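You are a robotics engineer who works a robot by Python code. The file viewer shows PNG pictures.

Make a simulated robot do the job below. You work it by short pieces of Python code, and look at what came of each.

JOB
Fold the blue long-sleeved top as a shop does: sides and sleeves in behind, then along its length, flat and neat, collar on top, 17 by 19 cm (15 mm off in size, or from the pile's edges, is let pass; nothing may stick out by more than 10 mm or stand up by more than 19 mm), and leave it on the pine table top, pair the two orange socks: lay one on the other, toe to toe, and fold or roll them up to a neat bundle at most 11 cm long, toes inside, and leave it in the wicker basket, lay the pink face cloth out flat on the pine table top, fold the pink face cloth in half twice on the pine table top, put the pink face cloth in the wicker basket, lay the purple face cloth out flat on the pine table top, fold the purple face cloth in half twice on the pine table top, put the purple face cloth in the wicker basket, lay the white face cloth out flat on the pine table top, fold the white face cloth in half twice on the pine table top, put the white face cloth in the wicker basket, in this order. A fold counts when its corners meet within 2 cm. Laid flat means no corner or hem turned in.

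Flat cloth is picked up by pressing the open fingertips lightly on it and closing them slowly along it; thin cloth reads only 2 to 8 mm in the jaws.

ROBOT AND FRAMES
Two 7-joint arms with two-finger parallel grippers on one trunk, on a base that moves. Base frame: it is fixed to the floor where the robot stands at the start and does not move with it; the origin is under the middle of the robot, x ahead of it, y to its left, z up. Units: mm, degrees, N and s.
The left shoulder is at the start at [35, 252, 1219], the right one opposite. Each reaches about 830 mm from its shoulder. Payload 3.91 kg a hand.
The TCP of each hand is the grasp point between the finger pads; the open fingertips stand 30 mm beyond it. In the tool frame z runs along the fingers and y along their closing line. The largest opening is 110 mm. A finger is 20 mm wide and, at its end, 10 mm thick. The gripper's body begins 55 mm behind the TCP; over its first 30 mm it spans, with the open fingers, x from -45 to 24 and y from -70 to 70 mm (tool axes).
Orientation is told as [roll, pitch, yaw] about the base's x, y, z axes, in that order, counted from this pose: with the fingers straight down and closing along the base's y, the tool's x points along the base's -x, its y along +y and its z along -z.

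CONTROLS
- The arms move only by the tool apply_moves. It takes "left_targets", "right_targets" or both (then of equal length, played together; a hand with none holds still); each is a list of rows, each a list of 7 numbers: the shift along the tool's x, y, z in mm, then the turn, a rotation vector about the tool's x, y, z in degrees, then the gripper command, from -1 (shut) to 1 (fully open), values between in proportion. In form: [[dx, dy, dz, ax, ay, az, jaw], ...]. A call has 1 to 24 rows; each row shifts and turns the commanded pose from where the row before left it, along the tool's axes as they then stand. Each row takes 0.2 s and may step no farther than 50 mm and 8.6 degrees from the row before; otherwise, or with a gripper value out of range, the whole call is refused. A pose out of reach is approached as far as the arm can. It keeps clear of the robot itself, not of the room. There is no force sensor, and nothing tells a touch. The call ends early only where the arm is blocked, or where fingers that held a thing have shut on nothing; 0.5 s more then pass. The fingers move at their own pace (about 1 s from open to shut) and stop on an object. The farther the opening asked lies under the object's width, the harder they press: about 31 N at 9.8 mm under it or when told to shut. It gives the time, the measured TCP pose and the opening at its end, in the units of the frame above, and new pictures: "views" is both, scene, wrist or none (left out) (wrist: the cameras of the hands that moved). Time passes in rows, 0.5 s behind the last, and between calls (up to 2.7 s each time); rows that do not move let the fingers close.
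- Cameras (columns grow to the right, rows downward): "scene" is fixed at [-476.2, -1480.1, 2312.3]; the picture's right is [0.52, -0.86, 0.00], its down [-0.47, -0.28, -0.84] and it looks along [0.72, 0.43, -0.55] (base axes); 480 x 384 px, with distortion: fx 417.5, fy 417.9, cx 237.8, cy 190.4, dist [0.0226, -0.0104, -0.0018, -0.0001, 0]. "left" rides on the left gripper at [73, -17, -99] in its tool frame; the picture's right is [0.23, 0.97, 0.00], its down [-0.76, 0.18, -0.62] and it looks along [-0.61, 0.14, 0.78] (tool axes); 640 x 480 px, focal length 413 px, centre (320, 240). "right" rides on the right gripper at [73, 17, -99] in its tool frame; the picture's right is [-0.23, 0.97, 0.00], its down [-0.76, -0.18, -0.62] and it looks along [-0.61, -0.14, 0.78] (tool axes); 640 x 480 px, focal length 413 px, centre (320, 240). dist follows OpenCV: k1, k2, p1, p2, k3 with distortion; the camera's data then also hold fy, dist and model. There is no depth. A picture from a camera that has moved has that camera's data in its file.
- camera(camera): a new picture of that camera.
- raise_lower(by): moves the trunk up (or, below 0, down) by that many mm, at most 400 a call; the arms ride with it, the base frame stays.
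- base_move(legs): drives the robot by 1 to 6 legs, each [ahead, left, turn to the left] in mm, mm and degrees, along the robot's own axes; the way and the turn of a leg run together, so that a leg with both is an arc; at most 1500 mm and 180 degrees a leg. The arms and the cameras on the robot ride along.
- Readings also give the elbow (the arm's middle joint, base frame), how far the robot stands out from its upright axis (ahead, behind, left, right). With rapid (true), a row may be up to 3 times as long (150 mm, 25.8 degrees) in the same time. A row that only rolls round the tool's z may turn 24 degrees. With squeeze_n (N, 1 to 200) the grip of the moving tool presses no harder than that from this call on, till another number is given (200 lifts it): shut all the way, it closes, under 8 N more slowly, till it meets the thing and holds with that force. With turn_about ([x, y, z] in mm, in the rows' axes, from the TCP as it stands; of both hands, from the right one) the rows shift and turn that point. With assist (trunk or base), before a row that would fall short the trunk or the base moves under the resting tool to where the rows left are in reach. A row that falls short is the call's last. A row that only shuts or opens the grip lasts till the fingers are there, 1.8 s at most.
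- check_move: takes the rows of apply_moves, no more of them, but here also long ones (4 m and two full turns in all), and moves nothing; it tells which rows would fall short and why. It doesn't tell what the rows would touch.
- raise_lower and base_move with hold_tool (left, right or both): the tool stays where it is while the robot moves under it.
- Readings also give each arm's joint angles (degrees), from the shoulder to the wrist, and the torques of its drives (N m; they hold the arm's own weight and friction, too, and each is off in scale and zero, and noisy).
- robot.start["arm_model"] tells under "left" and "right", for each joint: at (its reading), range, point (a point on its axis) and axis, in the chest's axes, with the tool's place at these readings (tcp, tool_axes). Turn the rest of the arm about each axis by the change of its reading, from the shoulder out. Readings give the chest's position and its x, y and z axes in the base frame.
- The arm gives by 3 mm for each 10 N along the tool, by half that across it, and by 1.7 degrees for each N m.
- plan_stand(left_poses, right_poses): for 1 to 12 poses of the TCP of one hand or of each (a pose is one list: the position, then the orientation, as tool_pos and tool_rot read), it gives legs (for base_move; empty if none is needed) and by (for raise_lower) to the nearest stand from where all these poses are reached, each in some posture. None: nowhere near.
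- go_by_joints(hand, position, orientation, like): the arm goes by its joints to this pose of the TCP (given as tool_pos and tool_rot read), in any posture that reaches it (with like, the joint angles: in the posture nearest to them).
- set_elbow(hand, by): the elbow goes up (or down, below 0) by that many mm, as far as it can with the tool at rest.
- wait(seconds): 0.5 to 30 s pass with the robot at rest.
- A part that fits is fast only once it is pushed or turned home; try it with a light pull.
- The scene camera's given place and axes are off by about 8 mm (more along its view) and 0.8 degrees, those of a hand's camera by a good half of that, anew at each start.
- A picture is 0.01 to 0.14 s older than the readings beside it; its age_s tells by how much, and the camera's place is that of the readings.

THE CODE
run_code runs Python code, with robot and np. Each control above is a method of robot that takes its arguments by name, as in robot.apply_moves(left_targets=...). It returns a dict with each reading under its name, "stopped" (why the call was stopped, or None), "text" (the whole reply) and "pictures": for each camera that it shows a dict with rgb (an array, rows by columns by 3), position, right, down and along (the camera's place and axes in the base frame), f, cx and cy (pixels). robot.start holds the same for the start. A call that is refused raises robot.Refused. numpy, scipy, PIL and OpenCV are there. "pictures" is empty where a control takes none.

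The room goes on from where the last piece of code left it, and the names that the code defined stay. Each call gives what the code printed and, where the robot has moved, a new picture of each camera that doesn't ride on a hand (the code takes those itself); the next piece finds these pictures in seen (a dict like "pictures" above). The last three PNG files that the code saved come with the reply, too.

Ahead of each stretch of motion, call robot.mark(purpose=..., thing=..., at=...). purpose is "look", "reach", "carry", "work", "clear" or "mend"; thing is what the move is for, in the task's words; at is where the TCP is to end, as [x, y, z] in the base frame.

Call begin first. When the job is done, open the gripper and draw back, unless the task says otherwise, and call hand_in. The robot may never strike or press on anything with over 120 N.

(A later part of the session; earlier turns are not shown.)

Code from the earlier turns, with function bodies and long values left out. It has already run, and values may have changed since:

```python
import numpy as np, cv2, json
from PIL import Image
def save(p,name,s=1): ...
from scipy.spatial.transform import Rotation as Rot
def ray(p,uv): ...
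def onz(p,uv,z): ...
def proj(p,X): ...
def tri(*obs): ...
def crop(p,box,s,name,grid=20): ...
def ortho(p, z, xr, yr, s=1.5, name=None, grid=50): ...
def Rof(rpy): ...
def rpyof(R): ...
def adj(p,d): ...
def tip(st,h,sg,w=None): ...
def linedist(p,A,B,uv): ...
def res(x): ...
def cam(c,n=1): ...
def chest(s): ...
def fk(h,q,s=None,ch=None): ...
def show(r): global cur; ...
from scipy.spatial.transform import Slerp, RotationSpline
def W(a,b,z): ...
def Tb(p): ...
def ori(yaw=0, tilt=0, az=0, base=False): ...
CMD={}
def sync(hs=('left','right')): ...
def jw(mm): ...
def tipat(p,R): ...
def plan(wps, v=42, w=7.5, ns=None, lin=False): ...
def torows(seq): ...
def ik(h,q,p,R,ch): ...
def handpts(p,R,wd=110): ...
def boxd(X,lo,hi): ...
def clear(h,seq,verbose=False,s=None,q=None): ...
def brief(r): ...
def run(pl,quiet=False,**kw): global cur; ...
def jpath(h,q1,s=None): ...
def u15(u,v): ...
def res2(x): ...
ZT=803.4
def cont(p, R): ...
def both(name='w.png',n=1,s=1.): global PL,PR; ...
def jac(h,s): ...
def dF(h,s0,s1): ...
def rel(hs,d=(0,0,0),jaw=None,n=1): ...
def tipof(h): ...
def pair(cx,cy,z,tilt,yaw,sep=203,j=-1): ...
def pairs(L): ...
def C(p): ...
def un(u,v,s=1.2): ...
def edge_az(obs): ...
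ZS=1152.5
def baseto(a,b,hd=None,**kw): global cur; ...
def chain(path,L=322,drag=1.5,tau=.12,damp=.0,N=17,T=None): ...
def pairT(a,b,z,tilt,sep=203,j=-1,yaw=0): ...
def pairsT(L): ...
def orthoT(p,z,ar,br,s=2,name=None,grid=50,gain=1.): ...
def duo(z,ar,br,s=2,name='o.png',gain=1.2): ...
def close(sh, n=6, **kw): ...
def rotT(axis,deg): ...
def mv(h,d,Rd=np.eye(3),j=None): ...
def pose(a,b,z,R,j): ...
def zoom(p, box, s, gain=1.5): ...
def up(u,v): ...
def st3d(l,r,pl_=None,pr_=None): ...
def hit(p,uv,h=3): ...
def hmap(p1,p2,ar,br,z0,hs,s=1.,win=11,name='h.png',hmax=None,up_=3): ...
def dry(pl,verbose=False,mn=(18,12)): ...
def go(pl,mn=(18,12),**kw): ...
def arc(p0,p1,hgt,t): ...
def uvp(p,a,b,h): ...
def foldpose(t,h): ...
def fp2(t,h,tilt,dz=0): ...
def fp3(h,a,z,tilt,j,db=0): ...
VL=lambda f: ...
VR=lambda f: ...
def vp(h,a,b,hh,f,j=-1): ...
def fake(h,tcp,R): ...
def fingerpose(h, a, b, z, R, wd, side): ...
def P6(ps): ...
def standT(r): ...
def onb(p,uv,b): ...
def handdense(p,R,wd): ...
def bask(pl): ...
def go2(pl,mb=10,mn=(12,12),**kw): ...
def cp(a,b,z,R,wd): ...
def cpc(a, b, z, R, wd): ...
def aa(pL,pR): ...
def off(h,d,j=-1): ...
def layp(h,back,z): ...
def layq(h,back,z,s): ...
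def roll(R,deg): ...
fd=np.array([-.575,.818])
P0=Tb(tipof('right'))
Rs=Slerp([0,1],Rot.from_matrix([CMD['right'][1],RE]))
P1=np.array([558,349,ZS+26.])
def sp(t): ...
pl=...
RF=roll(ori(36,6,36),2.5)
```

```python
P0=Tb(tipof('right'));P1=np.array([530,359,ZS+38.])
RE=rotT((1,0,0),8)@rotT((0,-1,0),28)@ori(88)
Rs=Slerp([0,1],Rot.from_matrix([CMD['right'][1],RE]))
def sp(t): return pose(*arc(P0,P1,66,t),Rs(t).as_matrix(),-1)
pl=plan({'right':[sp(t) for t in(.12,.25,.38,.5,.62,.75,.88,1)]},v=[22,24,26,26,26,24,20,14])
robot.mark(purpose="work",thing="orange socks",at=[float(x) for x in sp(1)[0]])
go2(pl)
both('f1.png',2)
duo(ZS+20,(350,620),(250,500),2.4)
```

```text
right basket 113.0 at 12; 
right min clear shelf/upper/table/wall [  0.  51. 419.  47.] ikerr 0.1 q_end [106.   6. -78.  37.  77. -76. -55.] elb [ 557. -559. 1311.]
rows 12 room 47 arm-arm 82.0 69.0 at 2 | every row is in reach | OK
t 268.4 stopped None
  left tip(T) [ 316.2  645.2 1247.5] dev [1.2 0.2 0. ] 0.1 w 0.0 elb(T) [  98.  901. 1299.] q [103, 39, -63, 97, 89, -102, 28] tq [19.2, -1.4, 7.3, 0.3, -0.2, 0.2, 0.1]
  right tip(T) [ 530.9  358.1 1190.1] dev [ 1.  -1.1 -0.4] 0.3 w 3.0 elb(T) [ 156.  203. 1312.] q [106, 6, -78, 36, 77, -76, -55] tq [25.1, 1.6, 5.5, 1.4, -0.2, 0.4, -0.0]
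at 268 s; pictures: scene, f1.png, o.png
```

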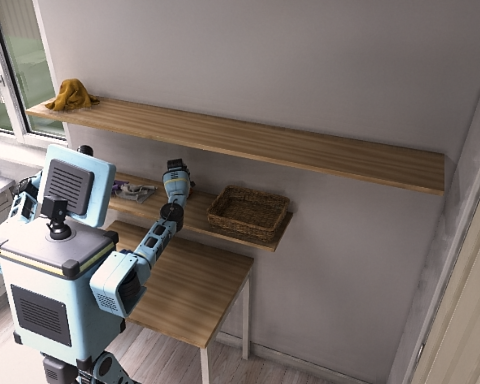

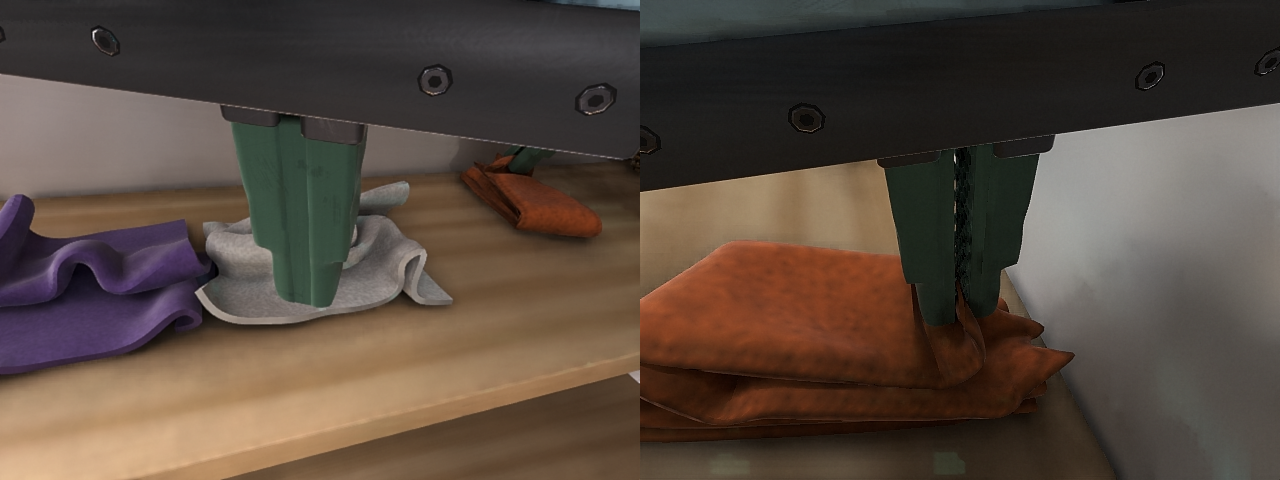

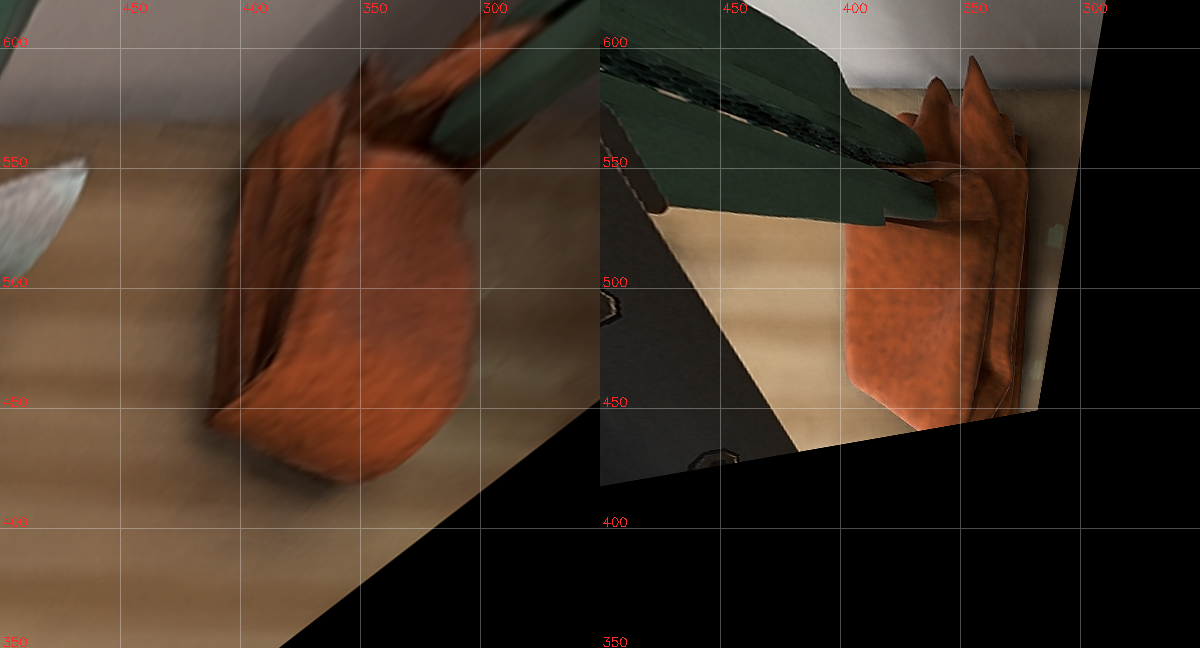

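```python
RH=rotT((0,-1,0),10)@ori(88)
pl=plan({'right':[mv('right',(5,0,1),j=jw(14)),mv('right',(18,0,3),j=jw(14)),mv('right',(12,0,32),j=jw(20)),pose(430,350,ZS+80,RH,jw(55))]},ns=[2,1,2,4])
robot.mark(purpose="reach",thing="orange socks",at=[float(x) for x in pose(435,352,ZS,RH,0)[0]])
go2(pl)
both('f1.png',3)
duo(ZS+20,(350,620),(250,500),2.4)
```

```text
right basket 113.0 at 0; 
right min clear shelf/upper/table/wall [ 29.  34. 422.  32.] ikerr 85.1 q_end [118. -18. -70.   2.  72. -99. -79.] elb [ 494. -434. 1374.]
rows 9 room 32 arm-arm 220.0 148.0 at 9 | right hand would fall short: row 6 (row 6: the arm is stretched; short by 11.0 mm and 5.0 degrees; another posture of the arm reaches the last pose; with assist the robot looks for a place from which the rows are in reach) | NOT OK
Traceback (most recent call last):
  File "code151", line 4, in <module>
    go2(pl)
    ~~~^^^^
  File "code130", line 19, in go2
    return go(pl,mn=mn,**kw)
  File "code55", line 25, in go
    if not dry(pl,mn=mn): raise RuntimeError('path not run')
                          ^^^^^^^^^^^^^^^^^^^^^^^^^^^^^^^^^^
RuntimeError: path not run
at 268 s; pictures: scene
```

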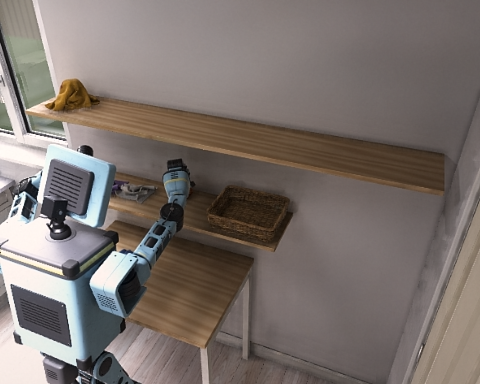

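```python
RH=rotT((1,0,0),5)@rotT((0,-1,0),10)@ori(88)
Rt=lambda d:rotT((0,-1,0),d)
pl=plan({'right':[mv('right',(5,0,2),Rt(2),j=jw(14)),mv('right',(18,0,6),Rt(6),j=jw(14)),mv('right',(8,0,34),Rt(8),j=jw(20)),pose(485,352,ZS+82,Rt(17)@RH,jw(40)),pose(430,350,ZS+72,Rt(3)@RH,jw(55))]},ns=[2,1,2,2,2])
go2(pl)
both('f1.png',3)
duo(ZS+20,(350,620),(250,500),2.4)
```

```text
right basket 112.0 at 3; 
right min clear shelf/upper/table/wall [ 30.  60. 421.  41.] ikerr 0.2 q_end [110.  14. -77.  55.  86. -96. -46.] elb [ 555. -606. 1335.]
rows 9 room 41 arm-arm 220.0 195.0 at 9 | every row is in reach | OK
t 270.6 stopped None
  left tip(T) [ 316.1  645.  1247.5] dev [1.1 0.  0. ] 0.1 w 0.0 elb(T) [  99.  902. 1298.] q [104, 39, -63, 97, 89, -102, 28] tq [19.0, -1.0, 7.2, 0.5, -0.2, 0.2, 0.1]
  right tip(T) [ 431.1  348.  1224.9] dev [ 1.  -2.1  0.4] 0.2 w 55.2 elb(T) [ 147.  156. 1334.] q [110, 14, -77, 55, 86, -96, -46] tq [22.9, 0.4, 6.7, 1.3, 0.0, 0.2, -0.0]
at 271 s; pictures: scene, f1.png, o.png
```

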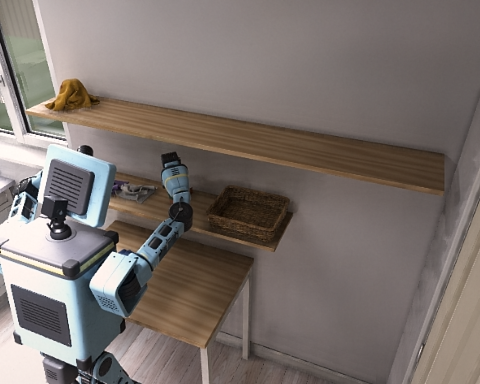

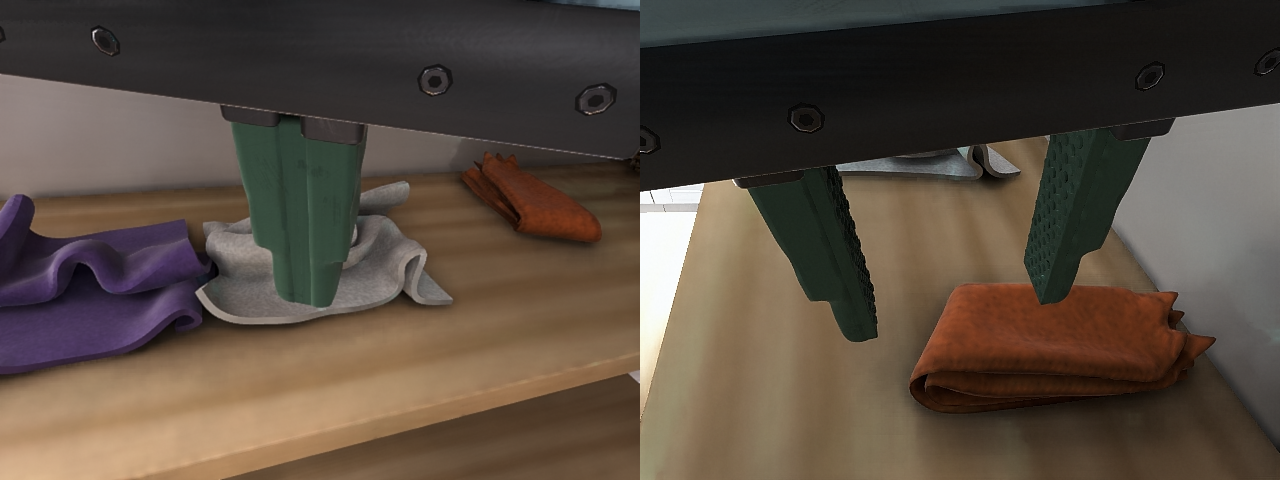

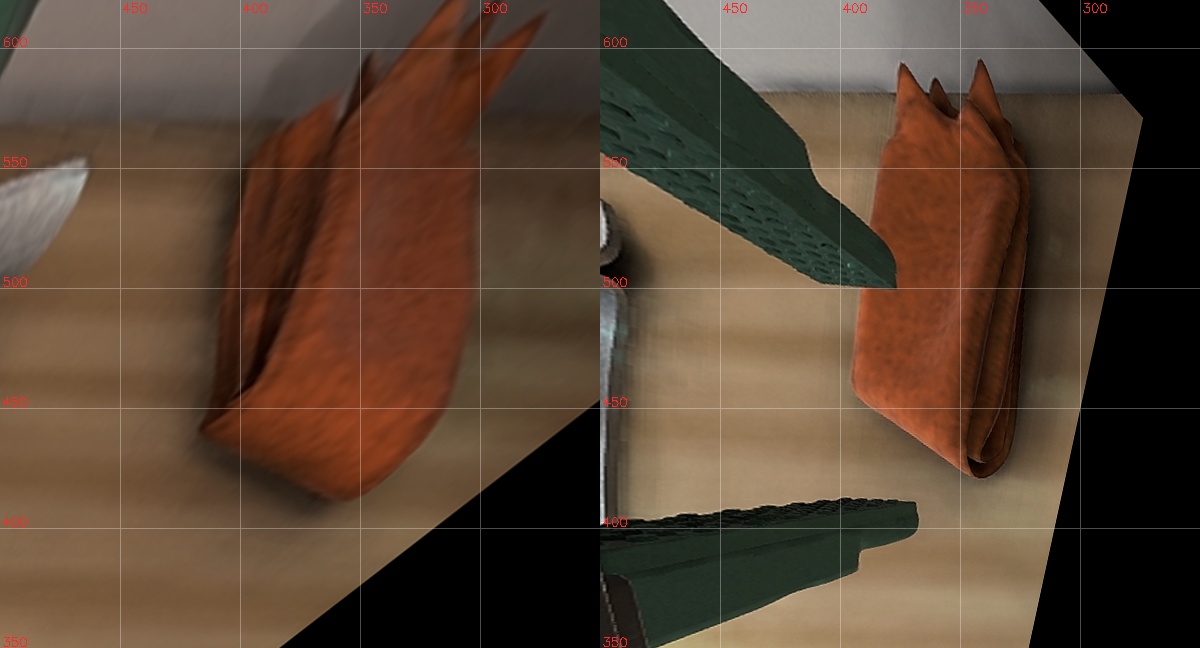

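```python
for l,r in(((488,153),(537,293)),((515,157),(575,339)),((519,231),(318,288))):
    X,e=st3d(l,r);print(X-[0,0,ZS-ZT],e)
RH=Rt(24)@ori(82)
pl=plan({'right':[cpc(438,359,ZS+35,RH,46),cpc(441,360,ZS+0,RH,46)]},v=[22,12])
go2(pl)
both('f0.png',2)
```

```text
[564.4 358.7  42.8] 0.5
[558.7 327.8  43.2] 4.6
[457.2 397.1  11. ] 3.3
right basket 126.0 at 5; 
right min clear shelf/upper/table/wall [  0.  60. 410. 123.] ikerr 0.2 q_end [105.  18. -82.  71.  74. -87. -30.] elb [ 561. -627. 1303.]
rows 5 room 61 arm-arm 195.0 170.0 at 2 | every row is in reach | OK
t 272.1 stopped None
  left tip(T) [ 316.   645.3 1247.6] dev [1.  0.3 0.1] 0.1 w 0.0 elb(T) [  99.  902. 1298.] q [104, 39, -63, 97, 89, -102, 28] tq [18.7, -1.4, 7.2, 0.4, -0.2, 0.3, 0.1]
  right tip(T) [ 441.7  359.2 1166.4] dev [ 0.7 -0.8  0.9] 0.1 w 45.9 elb(T) [ 149.  136. 1302.] q [105, 18, -82, 70, 74, -87, -30] tq [21.6, 0.8, 7.1, -0.2, -0.2, 0.1, -0.1]
at 272 s; pictures: scene, f0.png
```

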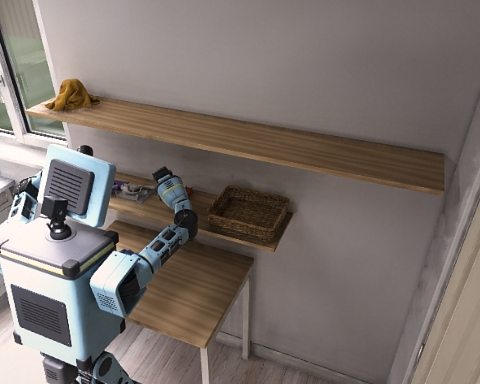

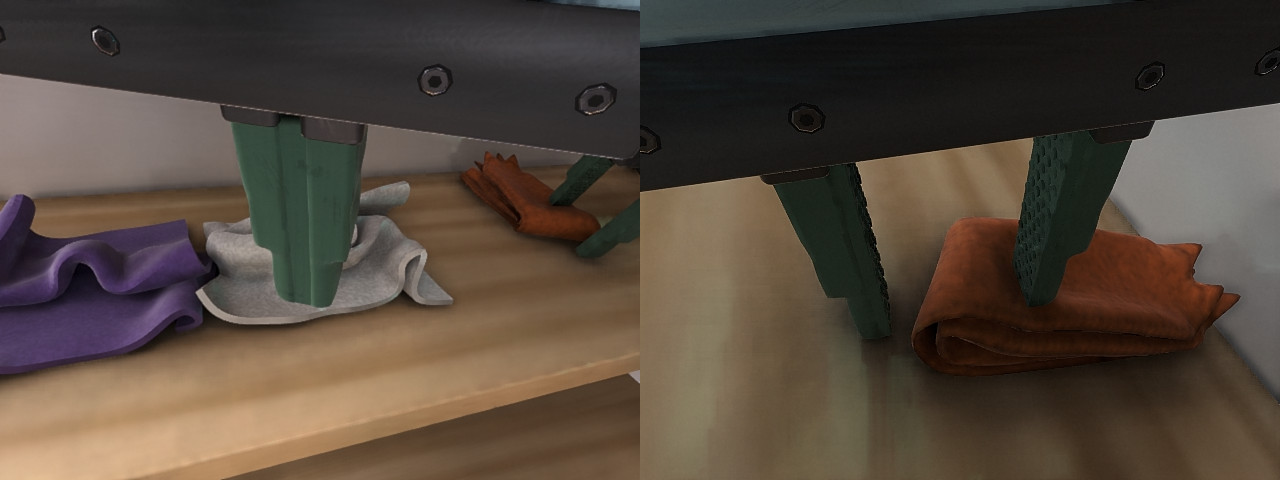

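```python
p,R,_=cpc(455,358,ZS+0.5,RH,8)
run(plan({'right':[(p,R,-1)]*2},ns=[7,1],lin=True))
both('f1.png',2)
```

```text
t 273.8 stopped None
  left tip(T) [ 315.9  645.2 1247.4] dev [ 0.9  0.3 -0.1] 0.1 w 0.0 elb(T) [  98.  901. 1298.] q [103, 39, -63, 97, 89, -102, 28] tq [18.7, -1.1, 7.3, 0.5, -0.2, 0.3, 0.1]
  right tip(T) [ 455.   356.6 1159.7] dev [ 0.1 -1.4  1.3] 0.2 w 9.0 elb(T) [ 151.  143. 1301.] q [105, 16, -83, 66, 74, -85, -33] tq [21.7, 0.8, 6.4, 0.3, -0.3, 0.3, -0.0]
at 274 s; pictures: scene, f1.png
```

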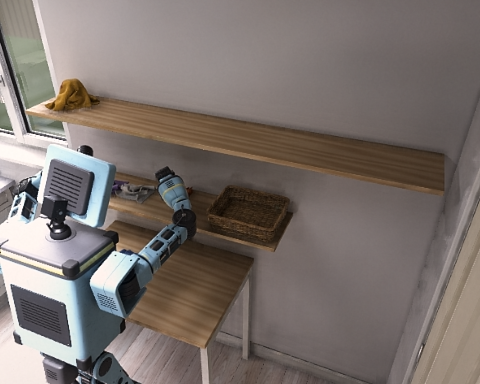

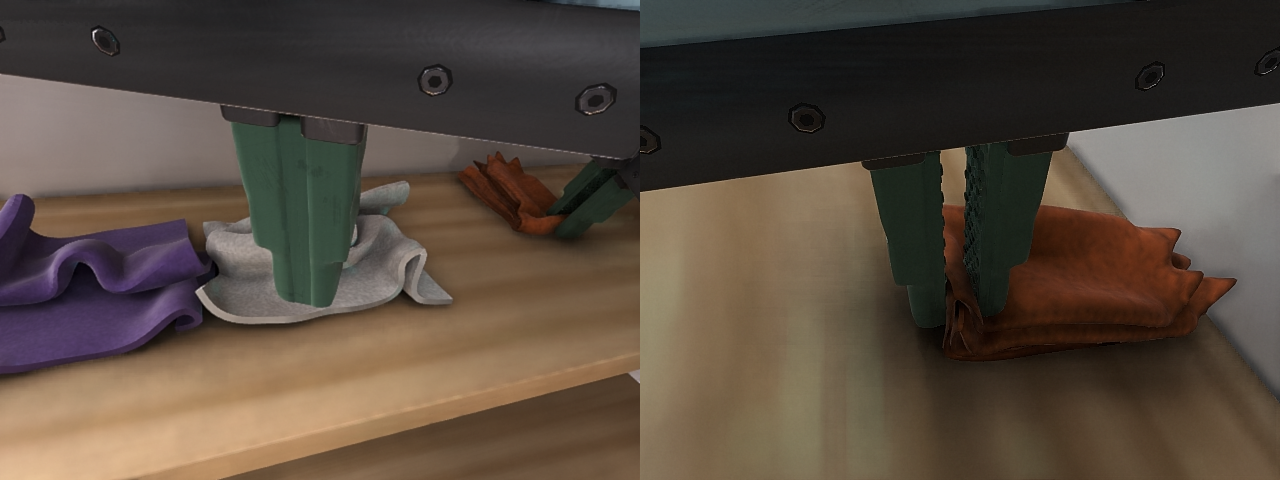

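```python
RH2=rotT((1,0,0),10)@RH
RPin=Rt(24)@ori(0,38,-90)
pR=pose(372,356,ZS+12,RH2,-1)
pl=plan({'right':[pose(430,356,ZS+11,rotT((1,0,0),3)@RH,-1),pR,pR],'left':[pose(375,560,ZS+100,Rt(22)@ori(-15,20,-90),-1),pose(450,450,ZS+75,RPin,-1),pose(472,385,ZS+55,RPin,-1)]},v=[34,34,30])
bask(pl);dry(pl)
print(aa(pose(474,372,ZS+14,RPin,-1),pR),aa(pose(474,372,ZS+14,RPin,-1),pose(430,356,ZS+62,RH2,-1)),aa(pose(474,372,ZS+14,RPin,-1),pose(445,356,ZS+62,Rt(-10)@RH2,-1)))
```

```text
right basket 98.0 at 8; left basket 237.0 at 10; 
left min clear shelf/upper/table/wall [ 45.  50. 395. 100.] ikerr 0.0 q_end [ 97.  -0. -59.  44.  82. -70.  31.] elb [ 490.  -82. 1269.]
right min clear shelf/upper/table/wall [  1. 134. 403. 114.] ikerr 0.2 q_end [102.  30. -78.  94.  77. -84. -17.] elb [ 549. -700. 1287.]
rows 10 room 50 arm-arm 181.0 23.0 at 10 | every row is in reach | OK
(20, np.int64(21), np.int64(12), array([ 407.,  369., 1257.]), array([ 406.,  371., 1277.])) (14, np.int64(21), np.int64(5), array([ 407.,  369., 1257.]), array([ 396.,  361., 1256.])) (15, np.int64(21), np.int64(5), array([ 407.,  369., 1257.]), array([ 419.,  361., 1261.]))
at 274 s; pictures: scene
```

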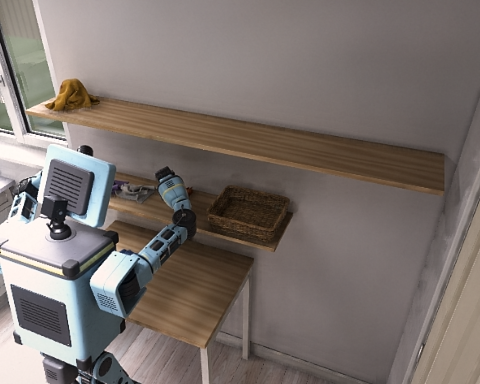

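```python
RH2=rotT((1,0,0),6)@RH
Lh=pose(440,480,ZS+75,Rt(20)@ori(-25,30,-90),-1)
pl=plan({'right':[pose(430,356,ZS+11,rotT((1,0,0),2)@RH,-1),pose(372,356,ZS+12,RH2,-1),pose(378,356,ZS+36,Rt(-3)@RH2,-1),pose(398,356,ZS+58,Rt(-7)@RH2,-1)],
         'left':[pose(345,600,ZS+98,Rt(20)@ori(-30,12,-90),-1),pose(410,520,ZS+88,Rt(20)@ori(-27,25,-90),-1),Lh,Lh]},v=[34,34,18,18])
robot.mark(purpose="work",thing="orange socks",at=[float(x) for x in pose(465,356,ZS+40,RH2,-1)[0]])
go2(pl)
both('f1.png',2)
```

```text
right basket 107.0 at 5; left basket 326.0 at 8; 
left min clear shelf/upper/table/wall [ 67.  48. 409. 114.] ikerr 0.2 q_end [ 98.  13. -60.  61.  84. -82.  16.] elb [ 475.   -4. 1277.]
right min clear shelf/upper/table/wall [  1.  78. 403. 114.] ikerr 0.2 q_end [108.  21. -78.  74.  85. -93. -28.] elb [ 555. -649. 1322.]
rows 10 room 48 arm-arm 181.0 75.0 at 9 | every row is in reach | OK
t 276.3 stopped None
  left tip(T) [ 441.4  480.8 1227.2] dev [ 1.5  0.8 -0.3] 0.2 w 0.0 elb(T) [ 155.  765. 1280.] q [99, 14, -61, 61, 85, -81, 15] tq [23.5, -0.3, 6.5, 3.2, 0.2, 0.5, 0.1]
  right tip(T) [ 398.7  356.1 1210.8] dev [ 0.8 -0.   0.4] 0.3 w 8.4 elb(T) [ 140.  116. 1322.] q [108, 21, -78, 74, 85, -93, -28] tq [22.4, 1.7, 7.6, 0.4, -0.3, 0.3, -0.0]
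at 276 s; pictures: scene, f1.png
```

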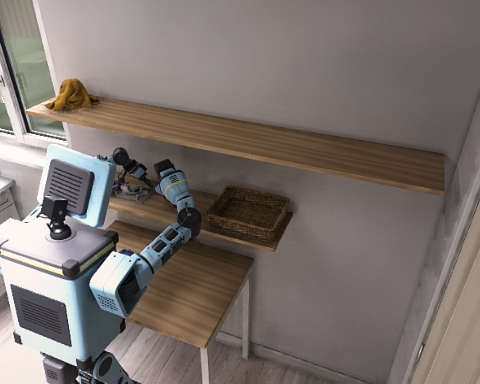

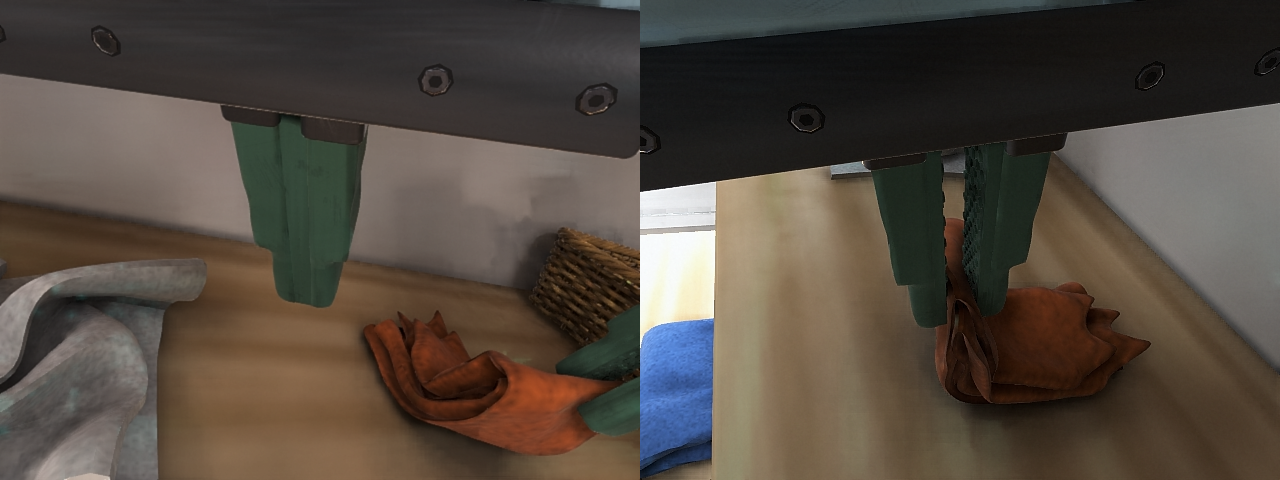

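```python
Image.fromarray(np.hstack([zoom(PL,(340,280,640,480),3),zoom(PR,(260,240,560,440),3)])).save('z.png')
d=ZS-ZT
print('toe tip',st3d((437,311),(510,343)),st3d((399,313),(478,314)))
for h_ in(5,15,22):print(h_,'cuff L',hit(PL,[(365,330),(385,321),(400,408),(425,422)],d+h_).tolist(),'R',hit(PR,[(480,365),(455,394),(340,405),(310,395),(435,284)],d+h_).tolist())
```

```text
toe tip (array([500.2, 333.1, 377.9]), 0.0) (array([507.2, 357.3, 368. ]), 0.0)
5 cuff L [[503.5, 381.4], [515.2, 356.6], [441.5, 393.6], [432.1, 382.6]] R [[499.4, 336.6], [474.6, 327.1], [417.6, 338.1], [406.6, 345.9], [510.0, 391.7]]
15 cuff L [[491.0, 394.1], [501.9, 371.0], [433.5, 405.4], [424.8, 395.1]] R [[489.4, 332.7], [466.1, 323.8], [412.7, 334.1], [402.4, 341.4], [499.3, 384.4]]
22 cuff L [[482.3, 402.9], [492.5, 381.1], [427.9, 413.6], [419.7, 403.9]] R [[482.3, 330.0], [460.2, 321.5], [409.2, 331.3], [399.4, 338.3], [491.8, 379.3]]
at 276 s; pictures: z.png
```

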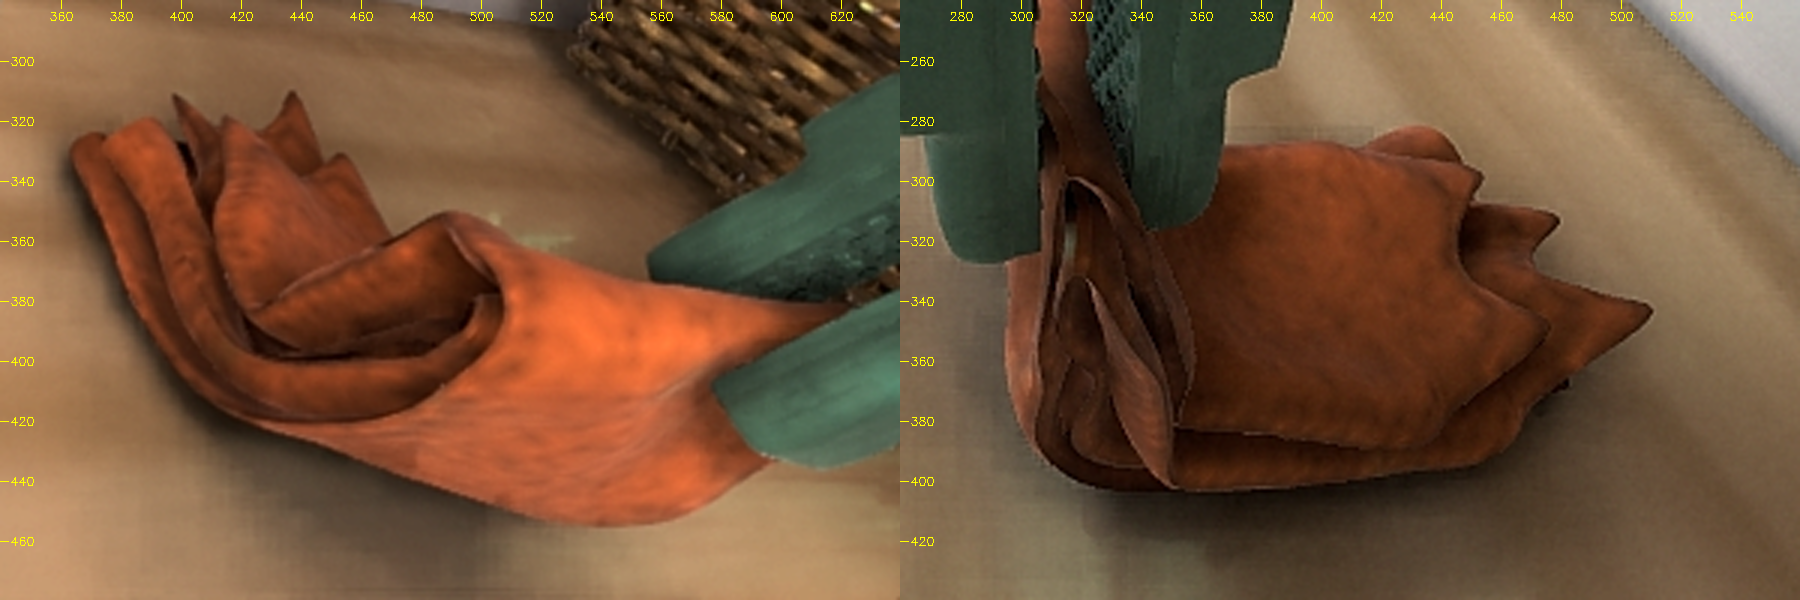

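```python
RH3=Rt(-6)@RH2
pl=plan({'right':[pose(424,356,ZS+68,Rt(-9)@RH2,-1),pose(456,354,ZS+63,Rt(-9)@RH2,-1),pose(482,351,ZS+50,RH3,-1)]},v=[18,18,14])
go2(pl)
both('f1.png',2)
Image.fromarray(np.hstack([zoom(PL,(300,230,640,460),3),zoom(PR,(160,220,500,450),3)])).save('z.png')
```

```text
right basket 121.0 at 6; 
right min clear shelf/upper/table/wall [ 45.  66. 425.  75.] ikerr 0.0 q_end [108.   8. -79.  42.  82. -88. -47.] elb [ 557. -574. 1326.]
rows 6 room 66 arm-arm 76.0 63.0 at 2 | every row is in reach | OK
t 278.0 stopped None
  left tip(T) [ 441.3  480.8 1227.5] dev [ 1.3  0.9 -0. ] 0.1 w 0.0 elb(T) [ 156.  765. 1280.] q [99, 14, -61, 61, 85, -81, 15] tq [23.7, -0.6, 6.5, 3.0, 0.2, 0.5, 0.0]
  right tip(T) [ 483.   350.3 1201.9] dev [ 0.9 -0.7 -0.6] 0.1 w 8.4 elb(T) [ 153.  190. 1324.] q [108, 8, -78, 42, 81, -88, -47] tq [23.8, 2.1, 5.1, 1.3, -0.3, 0.4, 0.0]
at 278 s; pictures: scene, f1.png
```

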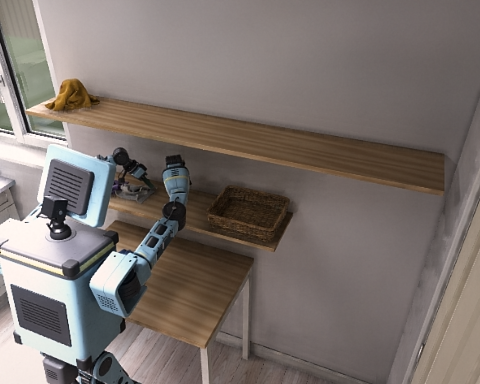

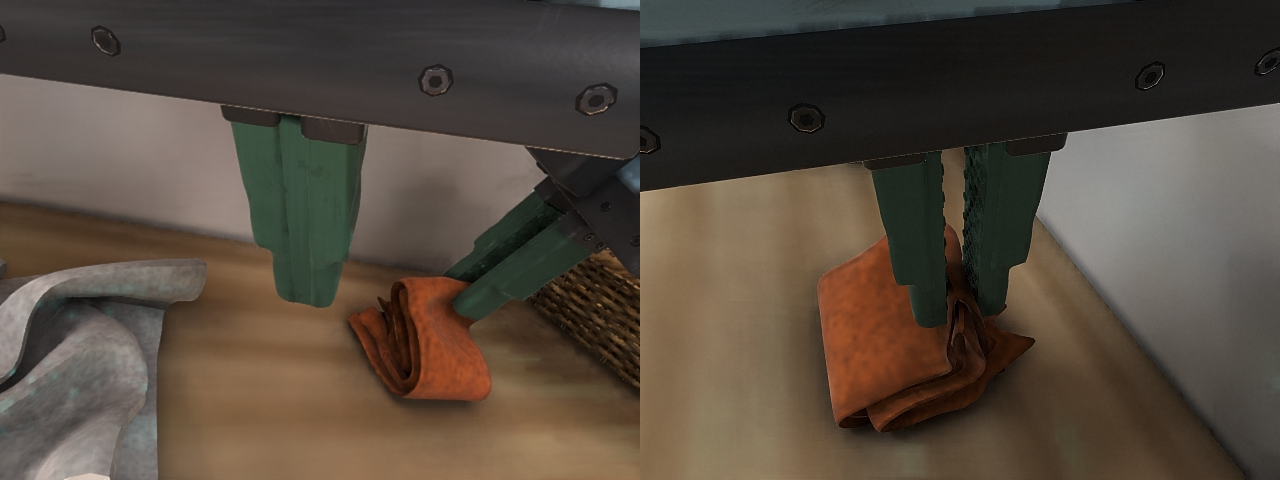

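```python
Image.fromarray(np.hstack([zoom(PL,(300,230,560,460),3),zoom(PR,(160,220,420,450),3)])).save('z.png')
for h_ in(5,15,25):print(h_,'L',hit(PL,[(349,319),(368,309),(378,298),(395,400),(487,400)],d+h_).tolist(),'R',hit(PR,[(394,338),(365,307),(200,428),(178,285)],d+h_).tolist())
print(st3d((490,385),(198,425)),st3d((412,385),(178,280)))
```

```text
5 L [[513.8, 389.0], [527.7, 364.6], [543.8, 345.2], [446.7, 393.4], [444.3, 318.3]] R [[540.8, 352.7], [535.2, 373.5], [444.1, 335.0], [447.5, 403.8]]
15 L [[500.6, 401.0], [513.5, 378.4], [528.4, 360.4], [438.3, 405.2], [436.2, 335.5]] R [[532.8, 347.1], [527.5, 366.6], [442.5, 330.6], [445.7, 394.8]]
25 L [[487.4, 413.1], [499.2, 392.3], [513.1, 375.6], [430.0, 416.9], [428.0, 352.7]] R [[524.7, 341.5], [519.9, 359.6], [440.9, 326.2], [443.8, 385.9]]
(array([442. , 329.9, 369. ]), 0.7) (array([444.4, 392.8, 369. ]), 0.9)
at 278 s; pictures: z.png
```

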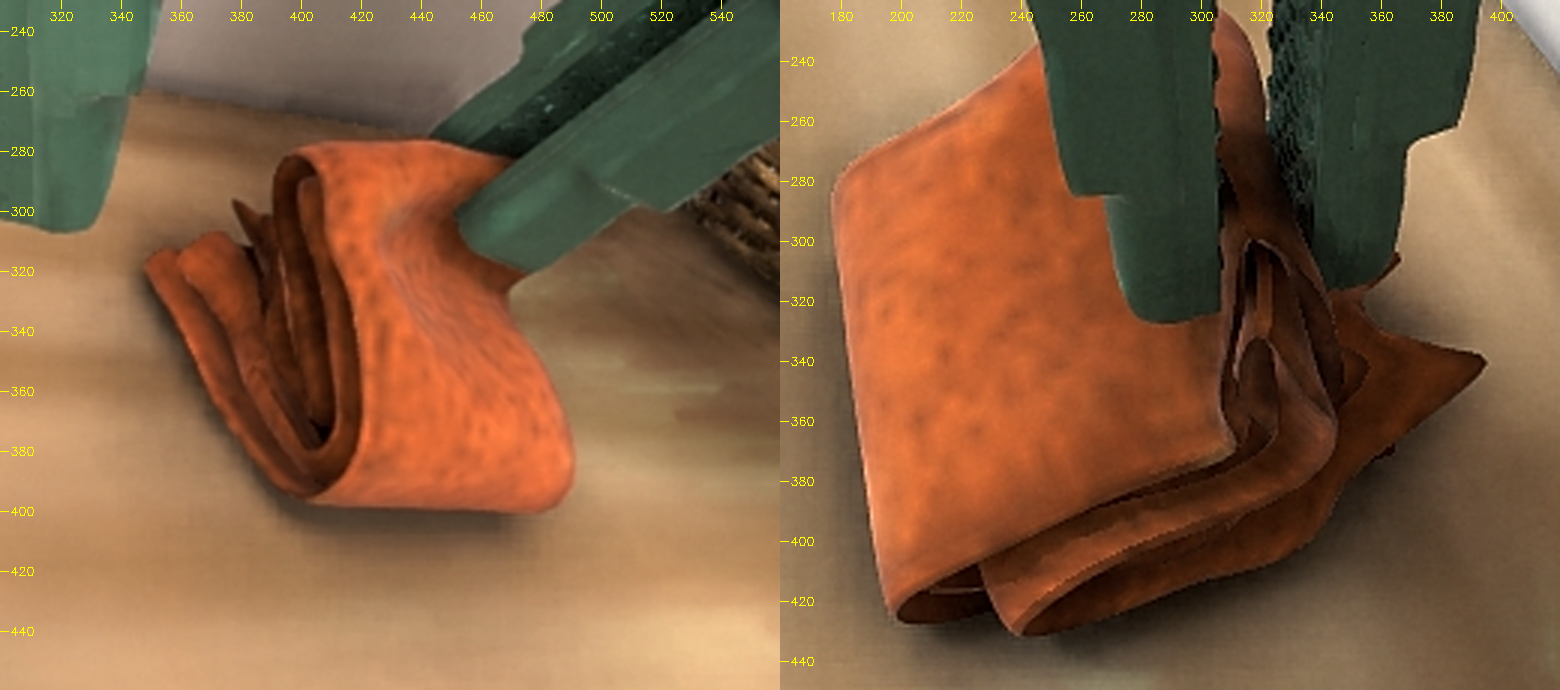

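```python
pl=plan({'right':[pose(499,350,ZS+52,Rt(-4)@RH2,-1),pose(515,351,ZS+47,Rt(-1)@RH2,-1)]},v=[10,10])
go2(pl)
both('f1.png',2)
Image.fromarray(np.hstack([zoom(PL,(300,210,560,440),3),zoom(PR,(160,220,420,450),3)])).save('z.png')
```

```text
right basket 117.0 at 4; 
right min clear shelf/upper/table/wall [ 41.  87. 425.  52.] ikerr 0.3 q_end [108.   4. -78.  32.  79. -82. -52.] elb [ 554. -549. 1323.]
rows 4 room 52 arm-arm 68.0 63.0 at 3 | every row is in reach | OK
t 279.2 stopped None
  left tip(T) [ 441.1  480.4 1227.4] dev [ 1.1  0.4 -0.1] 0.1 w 0.0 elb(T) [ 156.  765. 1280.] q [99, 14, -61, 61, 85, -81, 15] tq [23.8, -0.6, 6.7, 3.0, 0.1, 0.5, 0.1]
  right tip(T) [ 515.3  350.3 1199.7] dev [ 0.4 -0.7  0.2] 0.3 w 8.4 elb(T) [ 154.  216. 1323.] q [108, 4, -78, 32, 79, -82, -53] tq [24.4, 1.2, 4.7, 1.0, -0.2, 0.5, -0.1]
at 279 s; pictures: scene, f1.png, z.png
```

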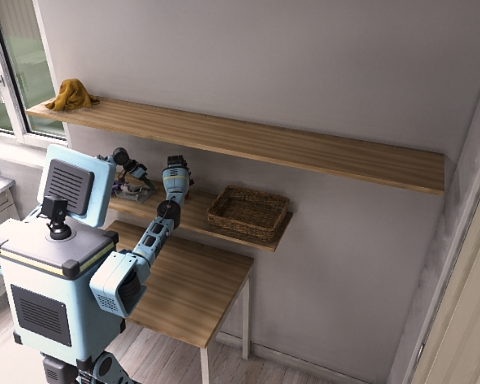

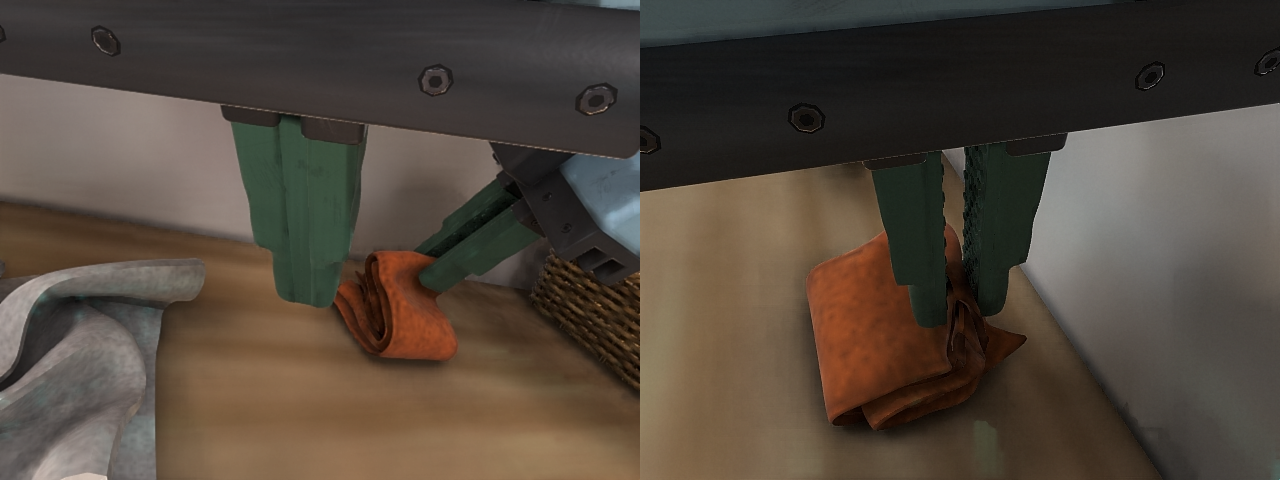

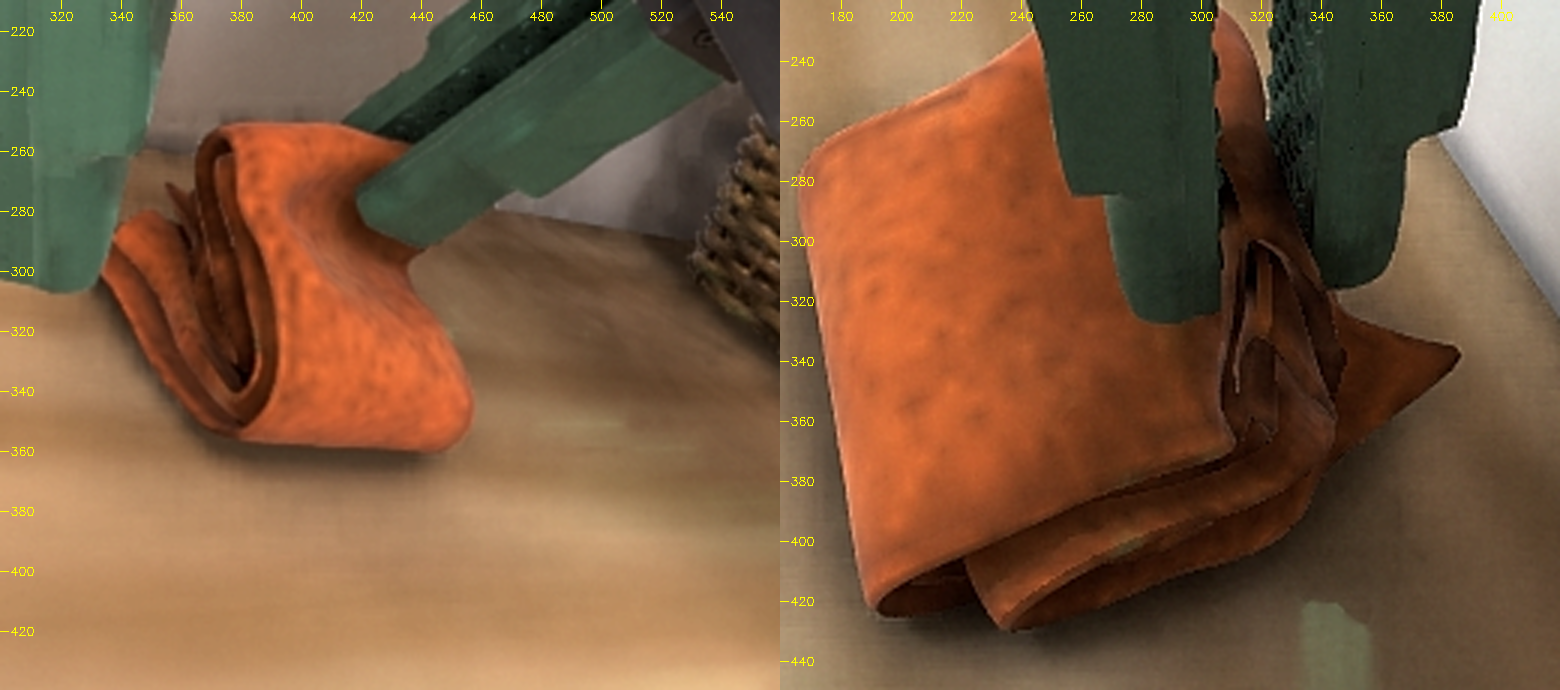

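```python
def hboxes(h,wd):
    s=-17 if h=='left' else 17
    B=[((-45,-70,-85),(24,70,-55)),((-48,-70,-125),(35,70,-85)),((24,s-22,-135),(95,s+22,-85)),((-48,-48,-230),(48,48,-125))]
    for sg in(-1,1):
        for z0,z1,t in((5,30,11),(-55,5,20)):
            y=sorted((sg*wd/2,sg*(wd/2+t)));B.append(((-10,y[0],z0),(10,y[1],z1)))
    return B
def bpts(B,st=7):
    o=[]
    for lo,hi in B:
        g=[np.linspace(l,h_,max(2,int((h_-l)/st)+1)) for l,h_ in zip(lo,hi)];G=np.stack(np.meshgrid(*g,indexing='ij'),-1).reshape(-1,3)
        o.append(G[((G==lo)|(G==hi)).any(1)])
    return np.vstack(o)
def hh(pL,pR):
    BL=hboxes('left',max(0,(pL[2]+1)*55));BR=hboxes('right',max(9,(pR[2]+1)*55))
    X=bpts(BL)@pL[1].T+pL[0];Y=(X-pR[0])@pR[1]
    return round(float(min(boxd(Y,lo,hi).min() for lo,hi in BR)))
def lowest(h,p):
    X=Tb(bpts(hboxes(h,max(0,(p[2]+1)*55))[:4])@p[1].T+p[0]);i=X[:,2].argmin();return X[i].round()
RStop=Rt(28)@ori(0,42,-90)
pLs=cpc(492,366,ZS+1,RStop,0);print('left lowest',lowest('left',pLs)-[0,0,ZS])
for ln in (10,18,24):
    Rq=rotT((1,0,0),ln)@Rt(18)@ori(82)
    print(ln,[hh(pLs,pose(a_,352,ZS+z_,Rq,-1)) for a_,z_ in((385,58),(420,68),(450,66),(478,56),(482,35),(482,22))],lowest('right',pose(482,352,ZS+22,Rq,-1))-[0,0,ZS])
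```

```text
left lowest [463.  475.   13.5]
10 [26, 14, 11, 8, 0, 0] [387.  328.   77.5]
18 [29, 17, 14, 16, 3, 0] [387.  321.   73.5]
24 [32, 19, 16, 17, 4, 5] [387.  315.   69.5]
at 279 s; pictures: none, as the robot has not moved
```

```python
Rq=rotT((1,0,0),17)@Rt(18)@ori(82)
pl=plan({'right':[pose(470,351,ZS+56,rotT((1,0,0),3)@Rt(-4)@RH2,-1),pose(420,352,ZS+60,rotT((1,0,0),7)@Rt(-6)@RH2,-1),pose(378,352,ZS+56,Rq,-1)],
         'left':[Lh,pose(465,450,ZS+68,Rt(24)@ori(-12,36,-90),-1),pose(485,420,ZS+55,RStop,-1)]},v=[26,26,22])
print([hh(a,b) for a,b in zip(pl['left'],pl['right'])])
robot.mark(purpose="mend",thing="orange socks",at=[float(x) for x in pose(480,352,ZS+50,Rq,-1)[0]])
go2(pl)
both('f1.png',2)
for h_ in(8,18):print(h_)
duo(ZS+15,(350,560),(280,450),3)
```

```text
[59, 63, 69, 72, 67, 66, 68]
right basket 97.0 at 6; left basket 273.0 at 6; 
left min clear shelf/upper/table/wall [ 44.  91. 387.  86.] ikerr 0.0 q_end [ 94.   6. -57.  49.  85. -67.  26.] elb [ 486.  -46. 1253.]
right min clear shelf/upper/table/wall [ 41.  82. 418.  52.] ikerr 0.1 q_end [102.  29. -71.  85.  87. -88. -24.] elb [ 550. -696. 1293.]
rows 6 room 58 arm-arm 63.0 67.0 at 0 | every row is in reach | OK
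t 281.0 stopped None
  left tip(T) [ 486.7  420.3 1207.6] dev [1.8 0.4 0. ] 0.3 w 0.0 elb(T) [ 160.  718. 1252.] q [94, 6, -56, 48, 85, -67, 25] tq [24.6, -1.0, 5.5, 4.2, 0.2, 0.7, 0.1]
  right tip(T) [ 378.6  350.5 1208.6] dev [ 0.5 -1.5  0. ] 0.3 w 8.4 elb(T) [ 126.   68. 1297.] q [103, 30, -72, 85, 87, -87, -24] tq [21.2, 0.1, 8.4, 0.3, -0.0, 0.4, -0.0]
8
18
at 281 s; pictures: scene, f1.png, o.png
```

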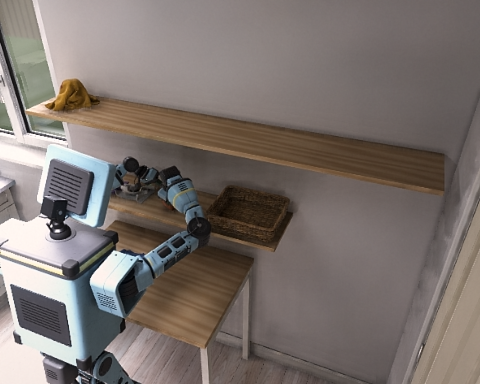

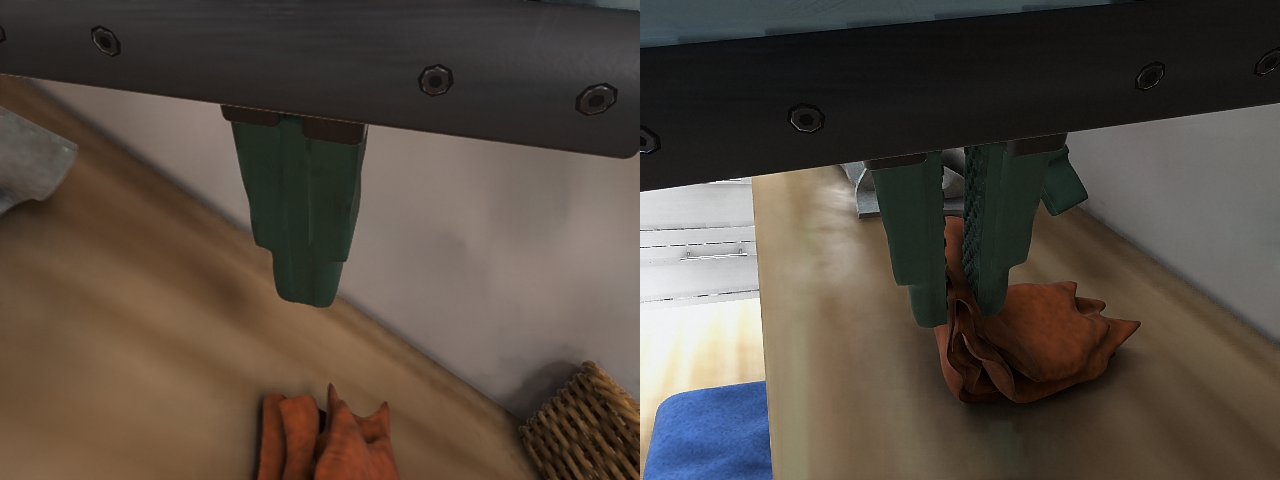

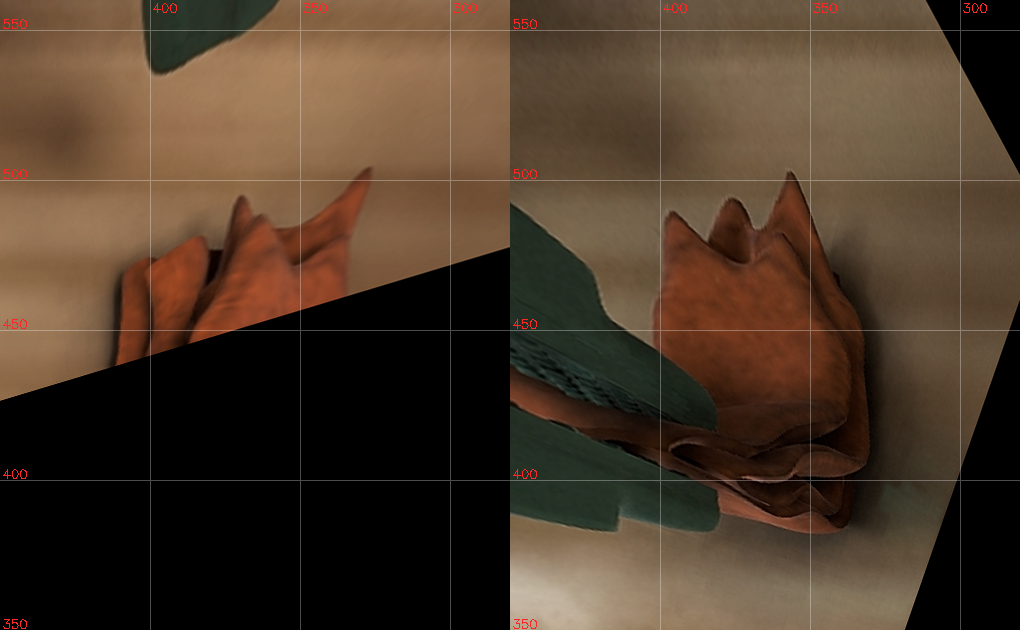

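```python
RStop=Rt(26)@ori(0,44,-90)
Rq=rotT((1,0,0),22)@Rt(16)@ori(84)
wl=[cpc(510,362,ZS+14,RStop,0),cpc(508,355,ZS+2,RStop,0),cpc(492,355,ZS+2,RStop,0),cpc(472,355,ZS+2,RStop,0)]
wr=[pose(392,352,ZS+62,Rq,-1),pose(405,353,ZS+66,Rq,-1),pose(432,354,ZS+68,Rq,-1),pose(456,355,ZS+64,Rq,-1)]
pl=plan({'left':wl,'right':wr},v=[24,12,14,12])
print([hh(a,b) for a,b in zip(pl['left'],pl['right'])],lowest('left',wl[-1])-[0,0,ZS])
bask(pl);dry(pl)
```

```text
[68, 58, 54, 46, 30, 18, 12, 10, 9, 12] [445.  464.   11.5]
left basket 208.0 at 5; right basket 89.0 at 3; 
left min clear shelf/upper/table/wall [  0. 146. 348.  58.] ikerr 5.0 q_end [ 86.  -4. -45.  46.  71. -67.  26.] elb [ 488. -101. 1214.]
right min clear shelf/upper/table/wall [ 50.  81. 418.  99.] ikerr 0.2 q_end [104.  19. -71.  56.  90. -85. -43.] elb [ 560. -635. 1305.]
rows 9 room 11 arm-arm 75.0 18.0 at 9 | left hand would fall short: row 3 (row 3: the arm is stretched; short by 8.0 mm and 0.0 degrees; another posture of the arm reaches the last pose; with assist the robot looks for a place from which the rows are in reach) | NOT OK
at 281 s; pictures: scene
```

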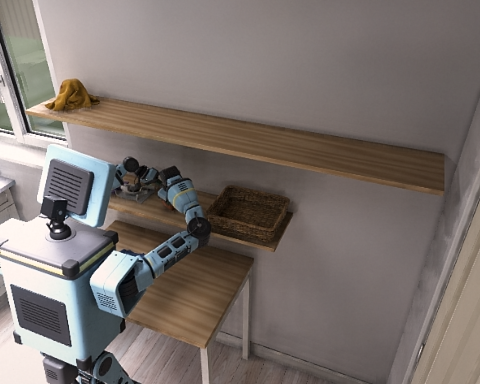

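```python
RStop=Rt(27)@ori(0,42,-90)
pl=plan({'left':[cpc(490,385,ZS+35,RStop,0),cpc(489,362,ZS+14,RStop,0),cpc(486,356,ZS+2,RStop,0)],'right':[pose(354,350,ZS+56,Rq,-1),pose(358,350,ZS+59,Rq,-1),pose(372,351,ZS+64,Rq,-1)]},v=[20,16,12])
print([hh(a,b) for a,b in zip(pl['left'],pl['right'])],lowest('left',pl['left'][-1])-[0,0,ZS])
go2(pl)
both('f1.png',2)
```

```text
[68, 63, 58, 54, 53, 45, 29] [457.  465.   14.5]
left basket 209.0 at 6; right basket 83.0 at 3; 
left min clear shelf/upper/table/wall [  0. 146. 364.  80.] ikerr 0.3 q_end [ 92.  -4. -58.  39.  83. -61.  24.] elb [ 491. -103. 1243.]
right min clear shelf/upper/table/wall [ 49.  85. 415. 179.] ikerr 0.3 q_end [102.  31. -70.  85.  91. -86. -26.] elb [ 546. -706. 1292.]
rows 6 room 14 arm-arm 75.0 43.0 at 6 | every row is in reach | OK
t 282.8 stopped None
  left tip(T) [ 487.7  356.1 1163.9] dev [1.8 0.2 0.2] 0.3 w 0.0 elb(T) [ 155.  660. 1245.] q [92, -5, -57, 37, 82, -62, 22] tq [24.9, -1.1, 4.6, 4.6, 0.4, 0.5, 0.0]
  right tip(T) [ 372.5  350.7 1216.5] dev [ 0.6 -0.4  0.1] 0.3 w 8.4 elb(T) [ 123.   59. 1294.] q [102, 31, -70, 84, 92, -86, -27] tq [21.4, 1.5, 8.1, 0.8, -0.1, 0.6, 0.0]
at 283 s; pictures: scene, f1.png
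```

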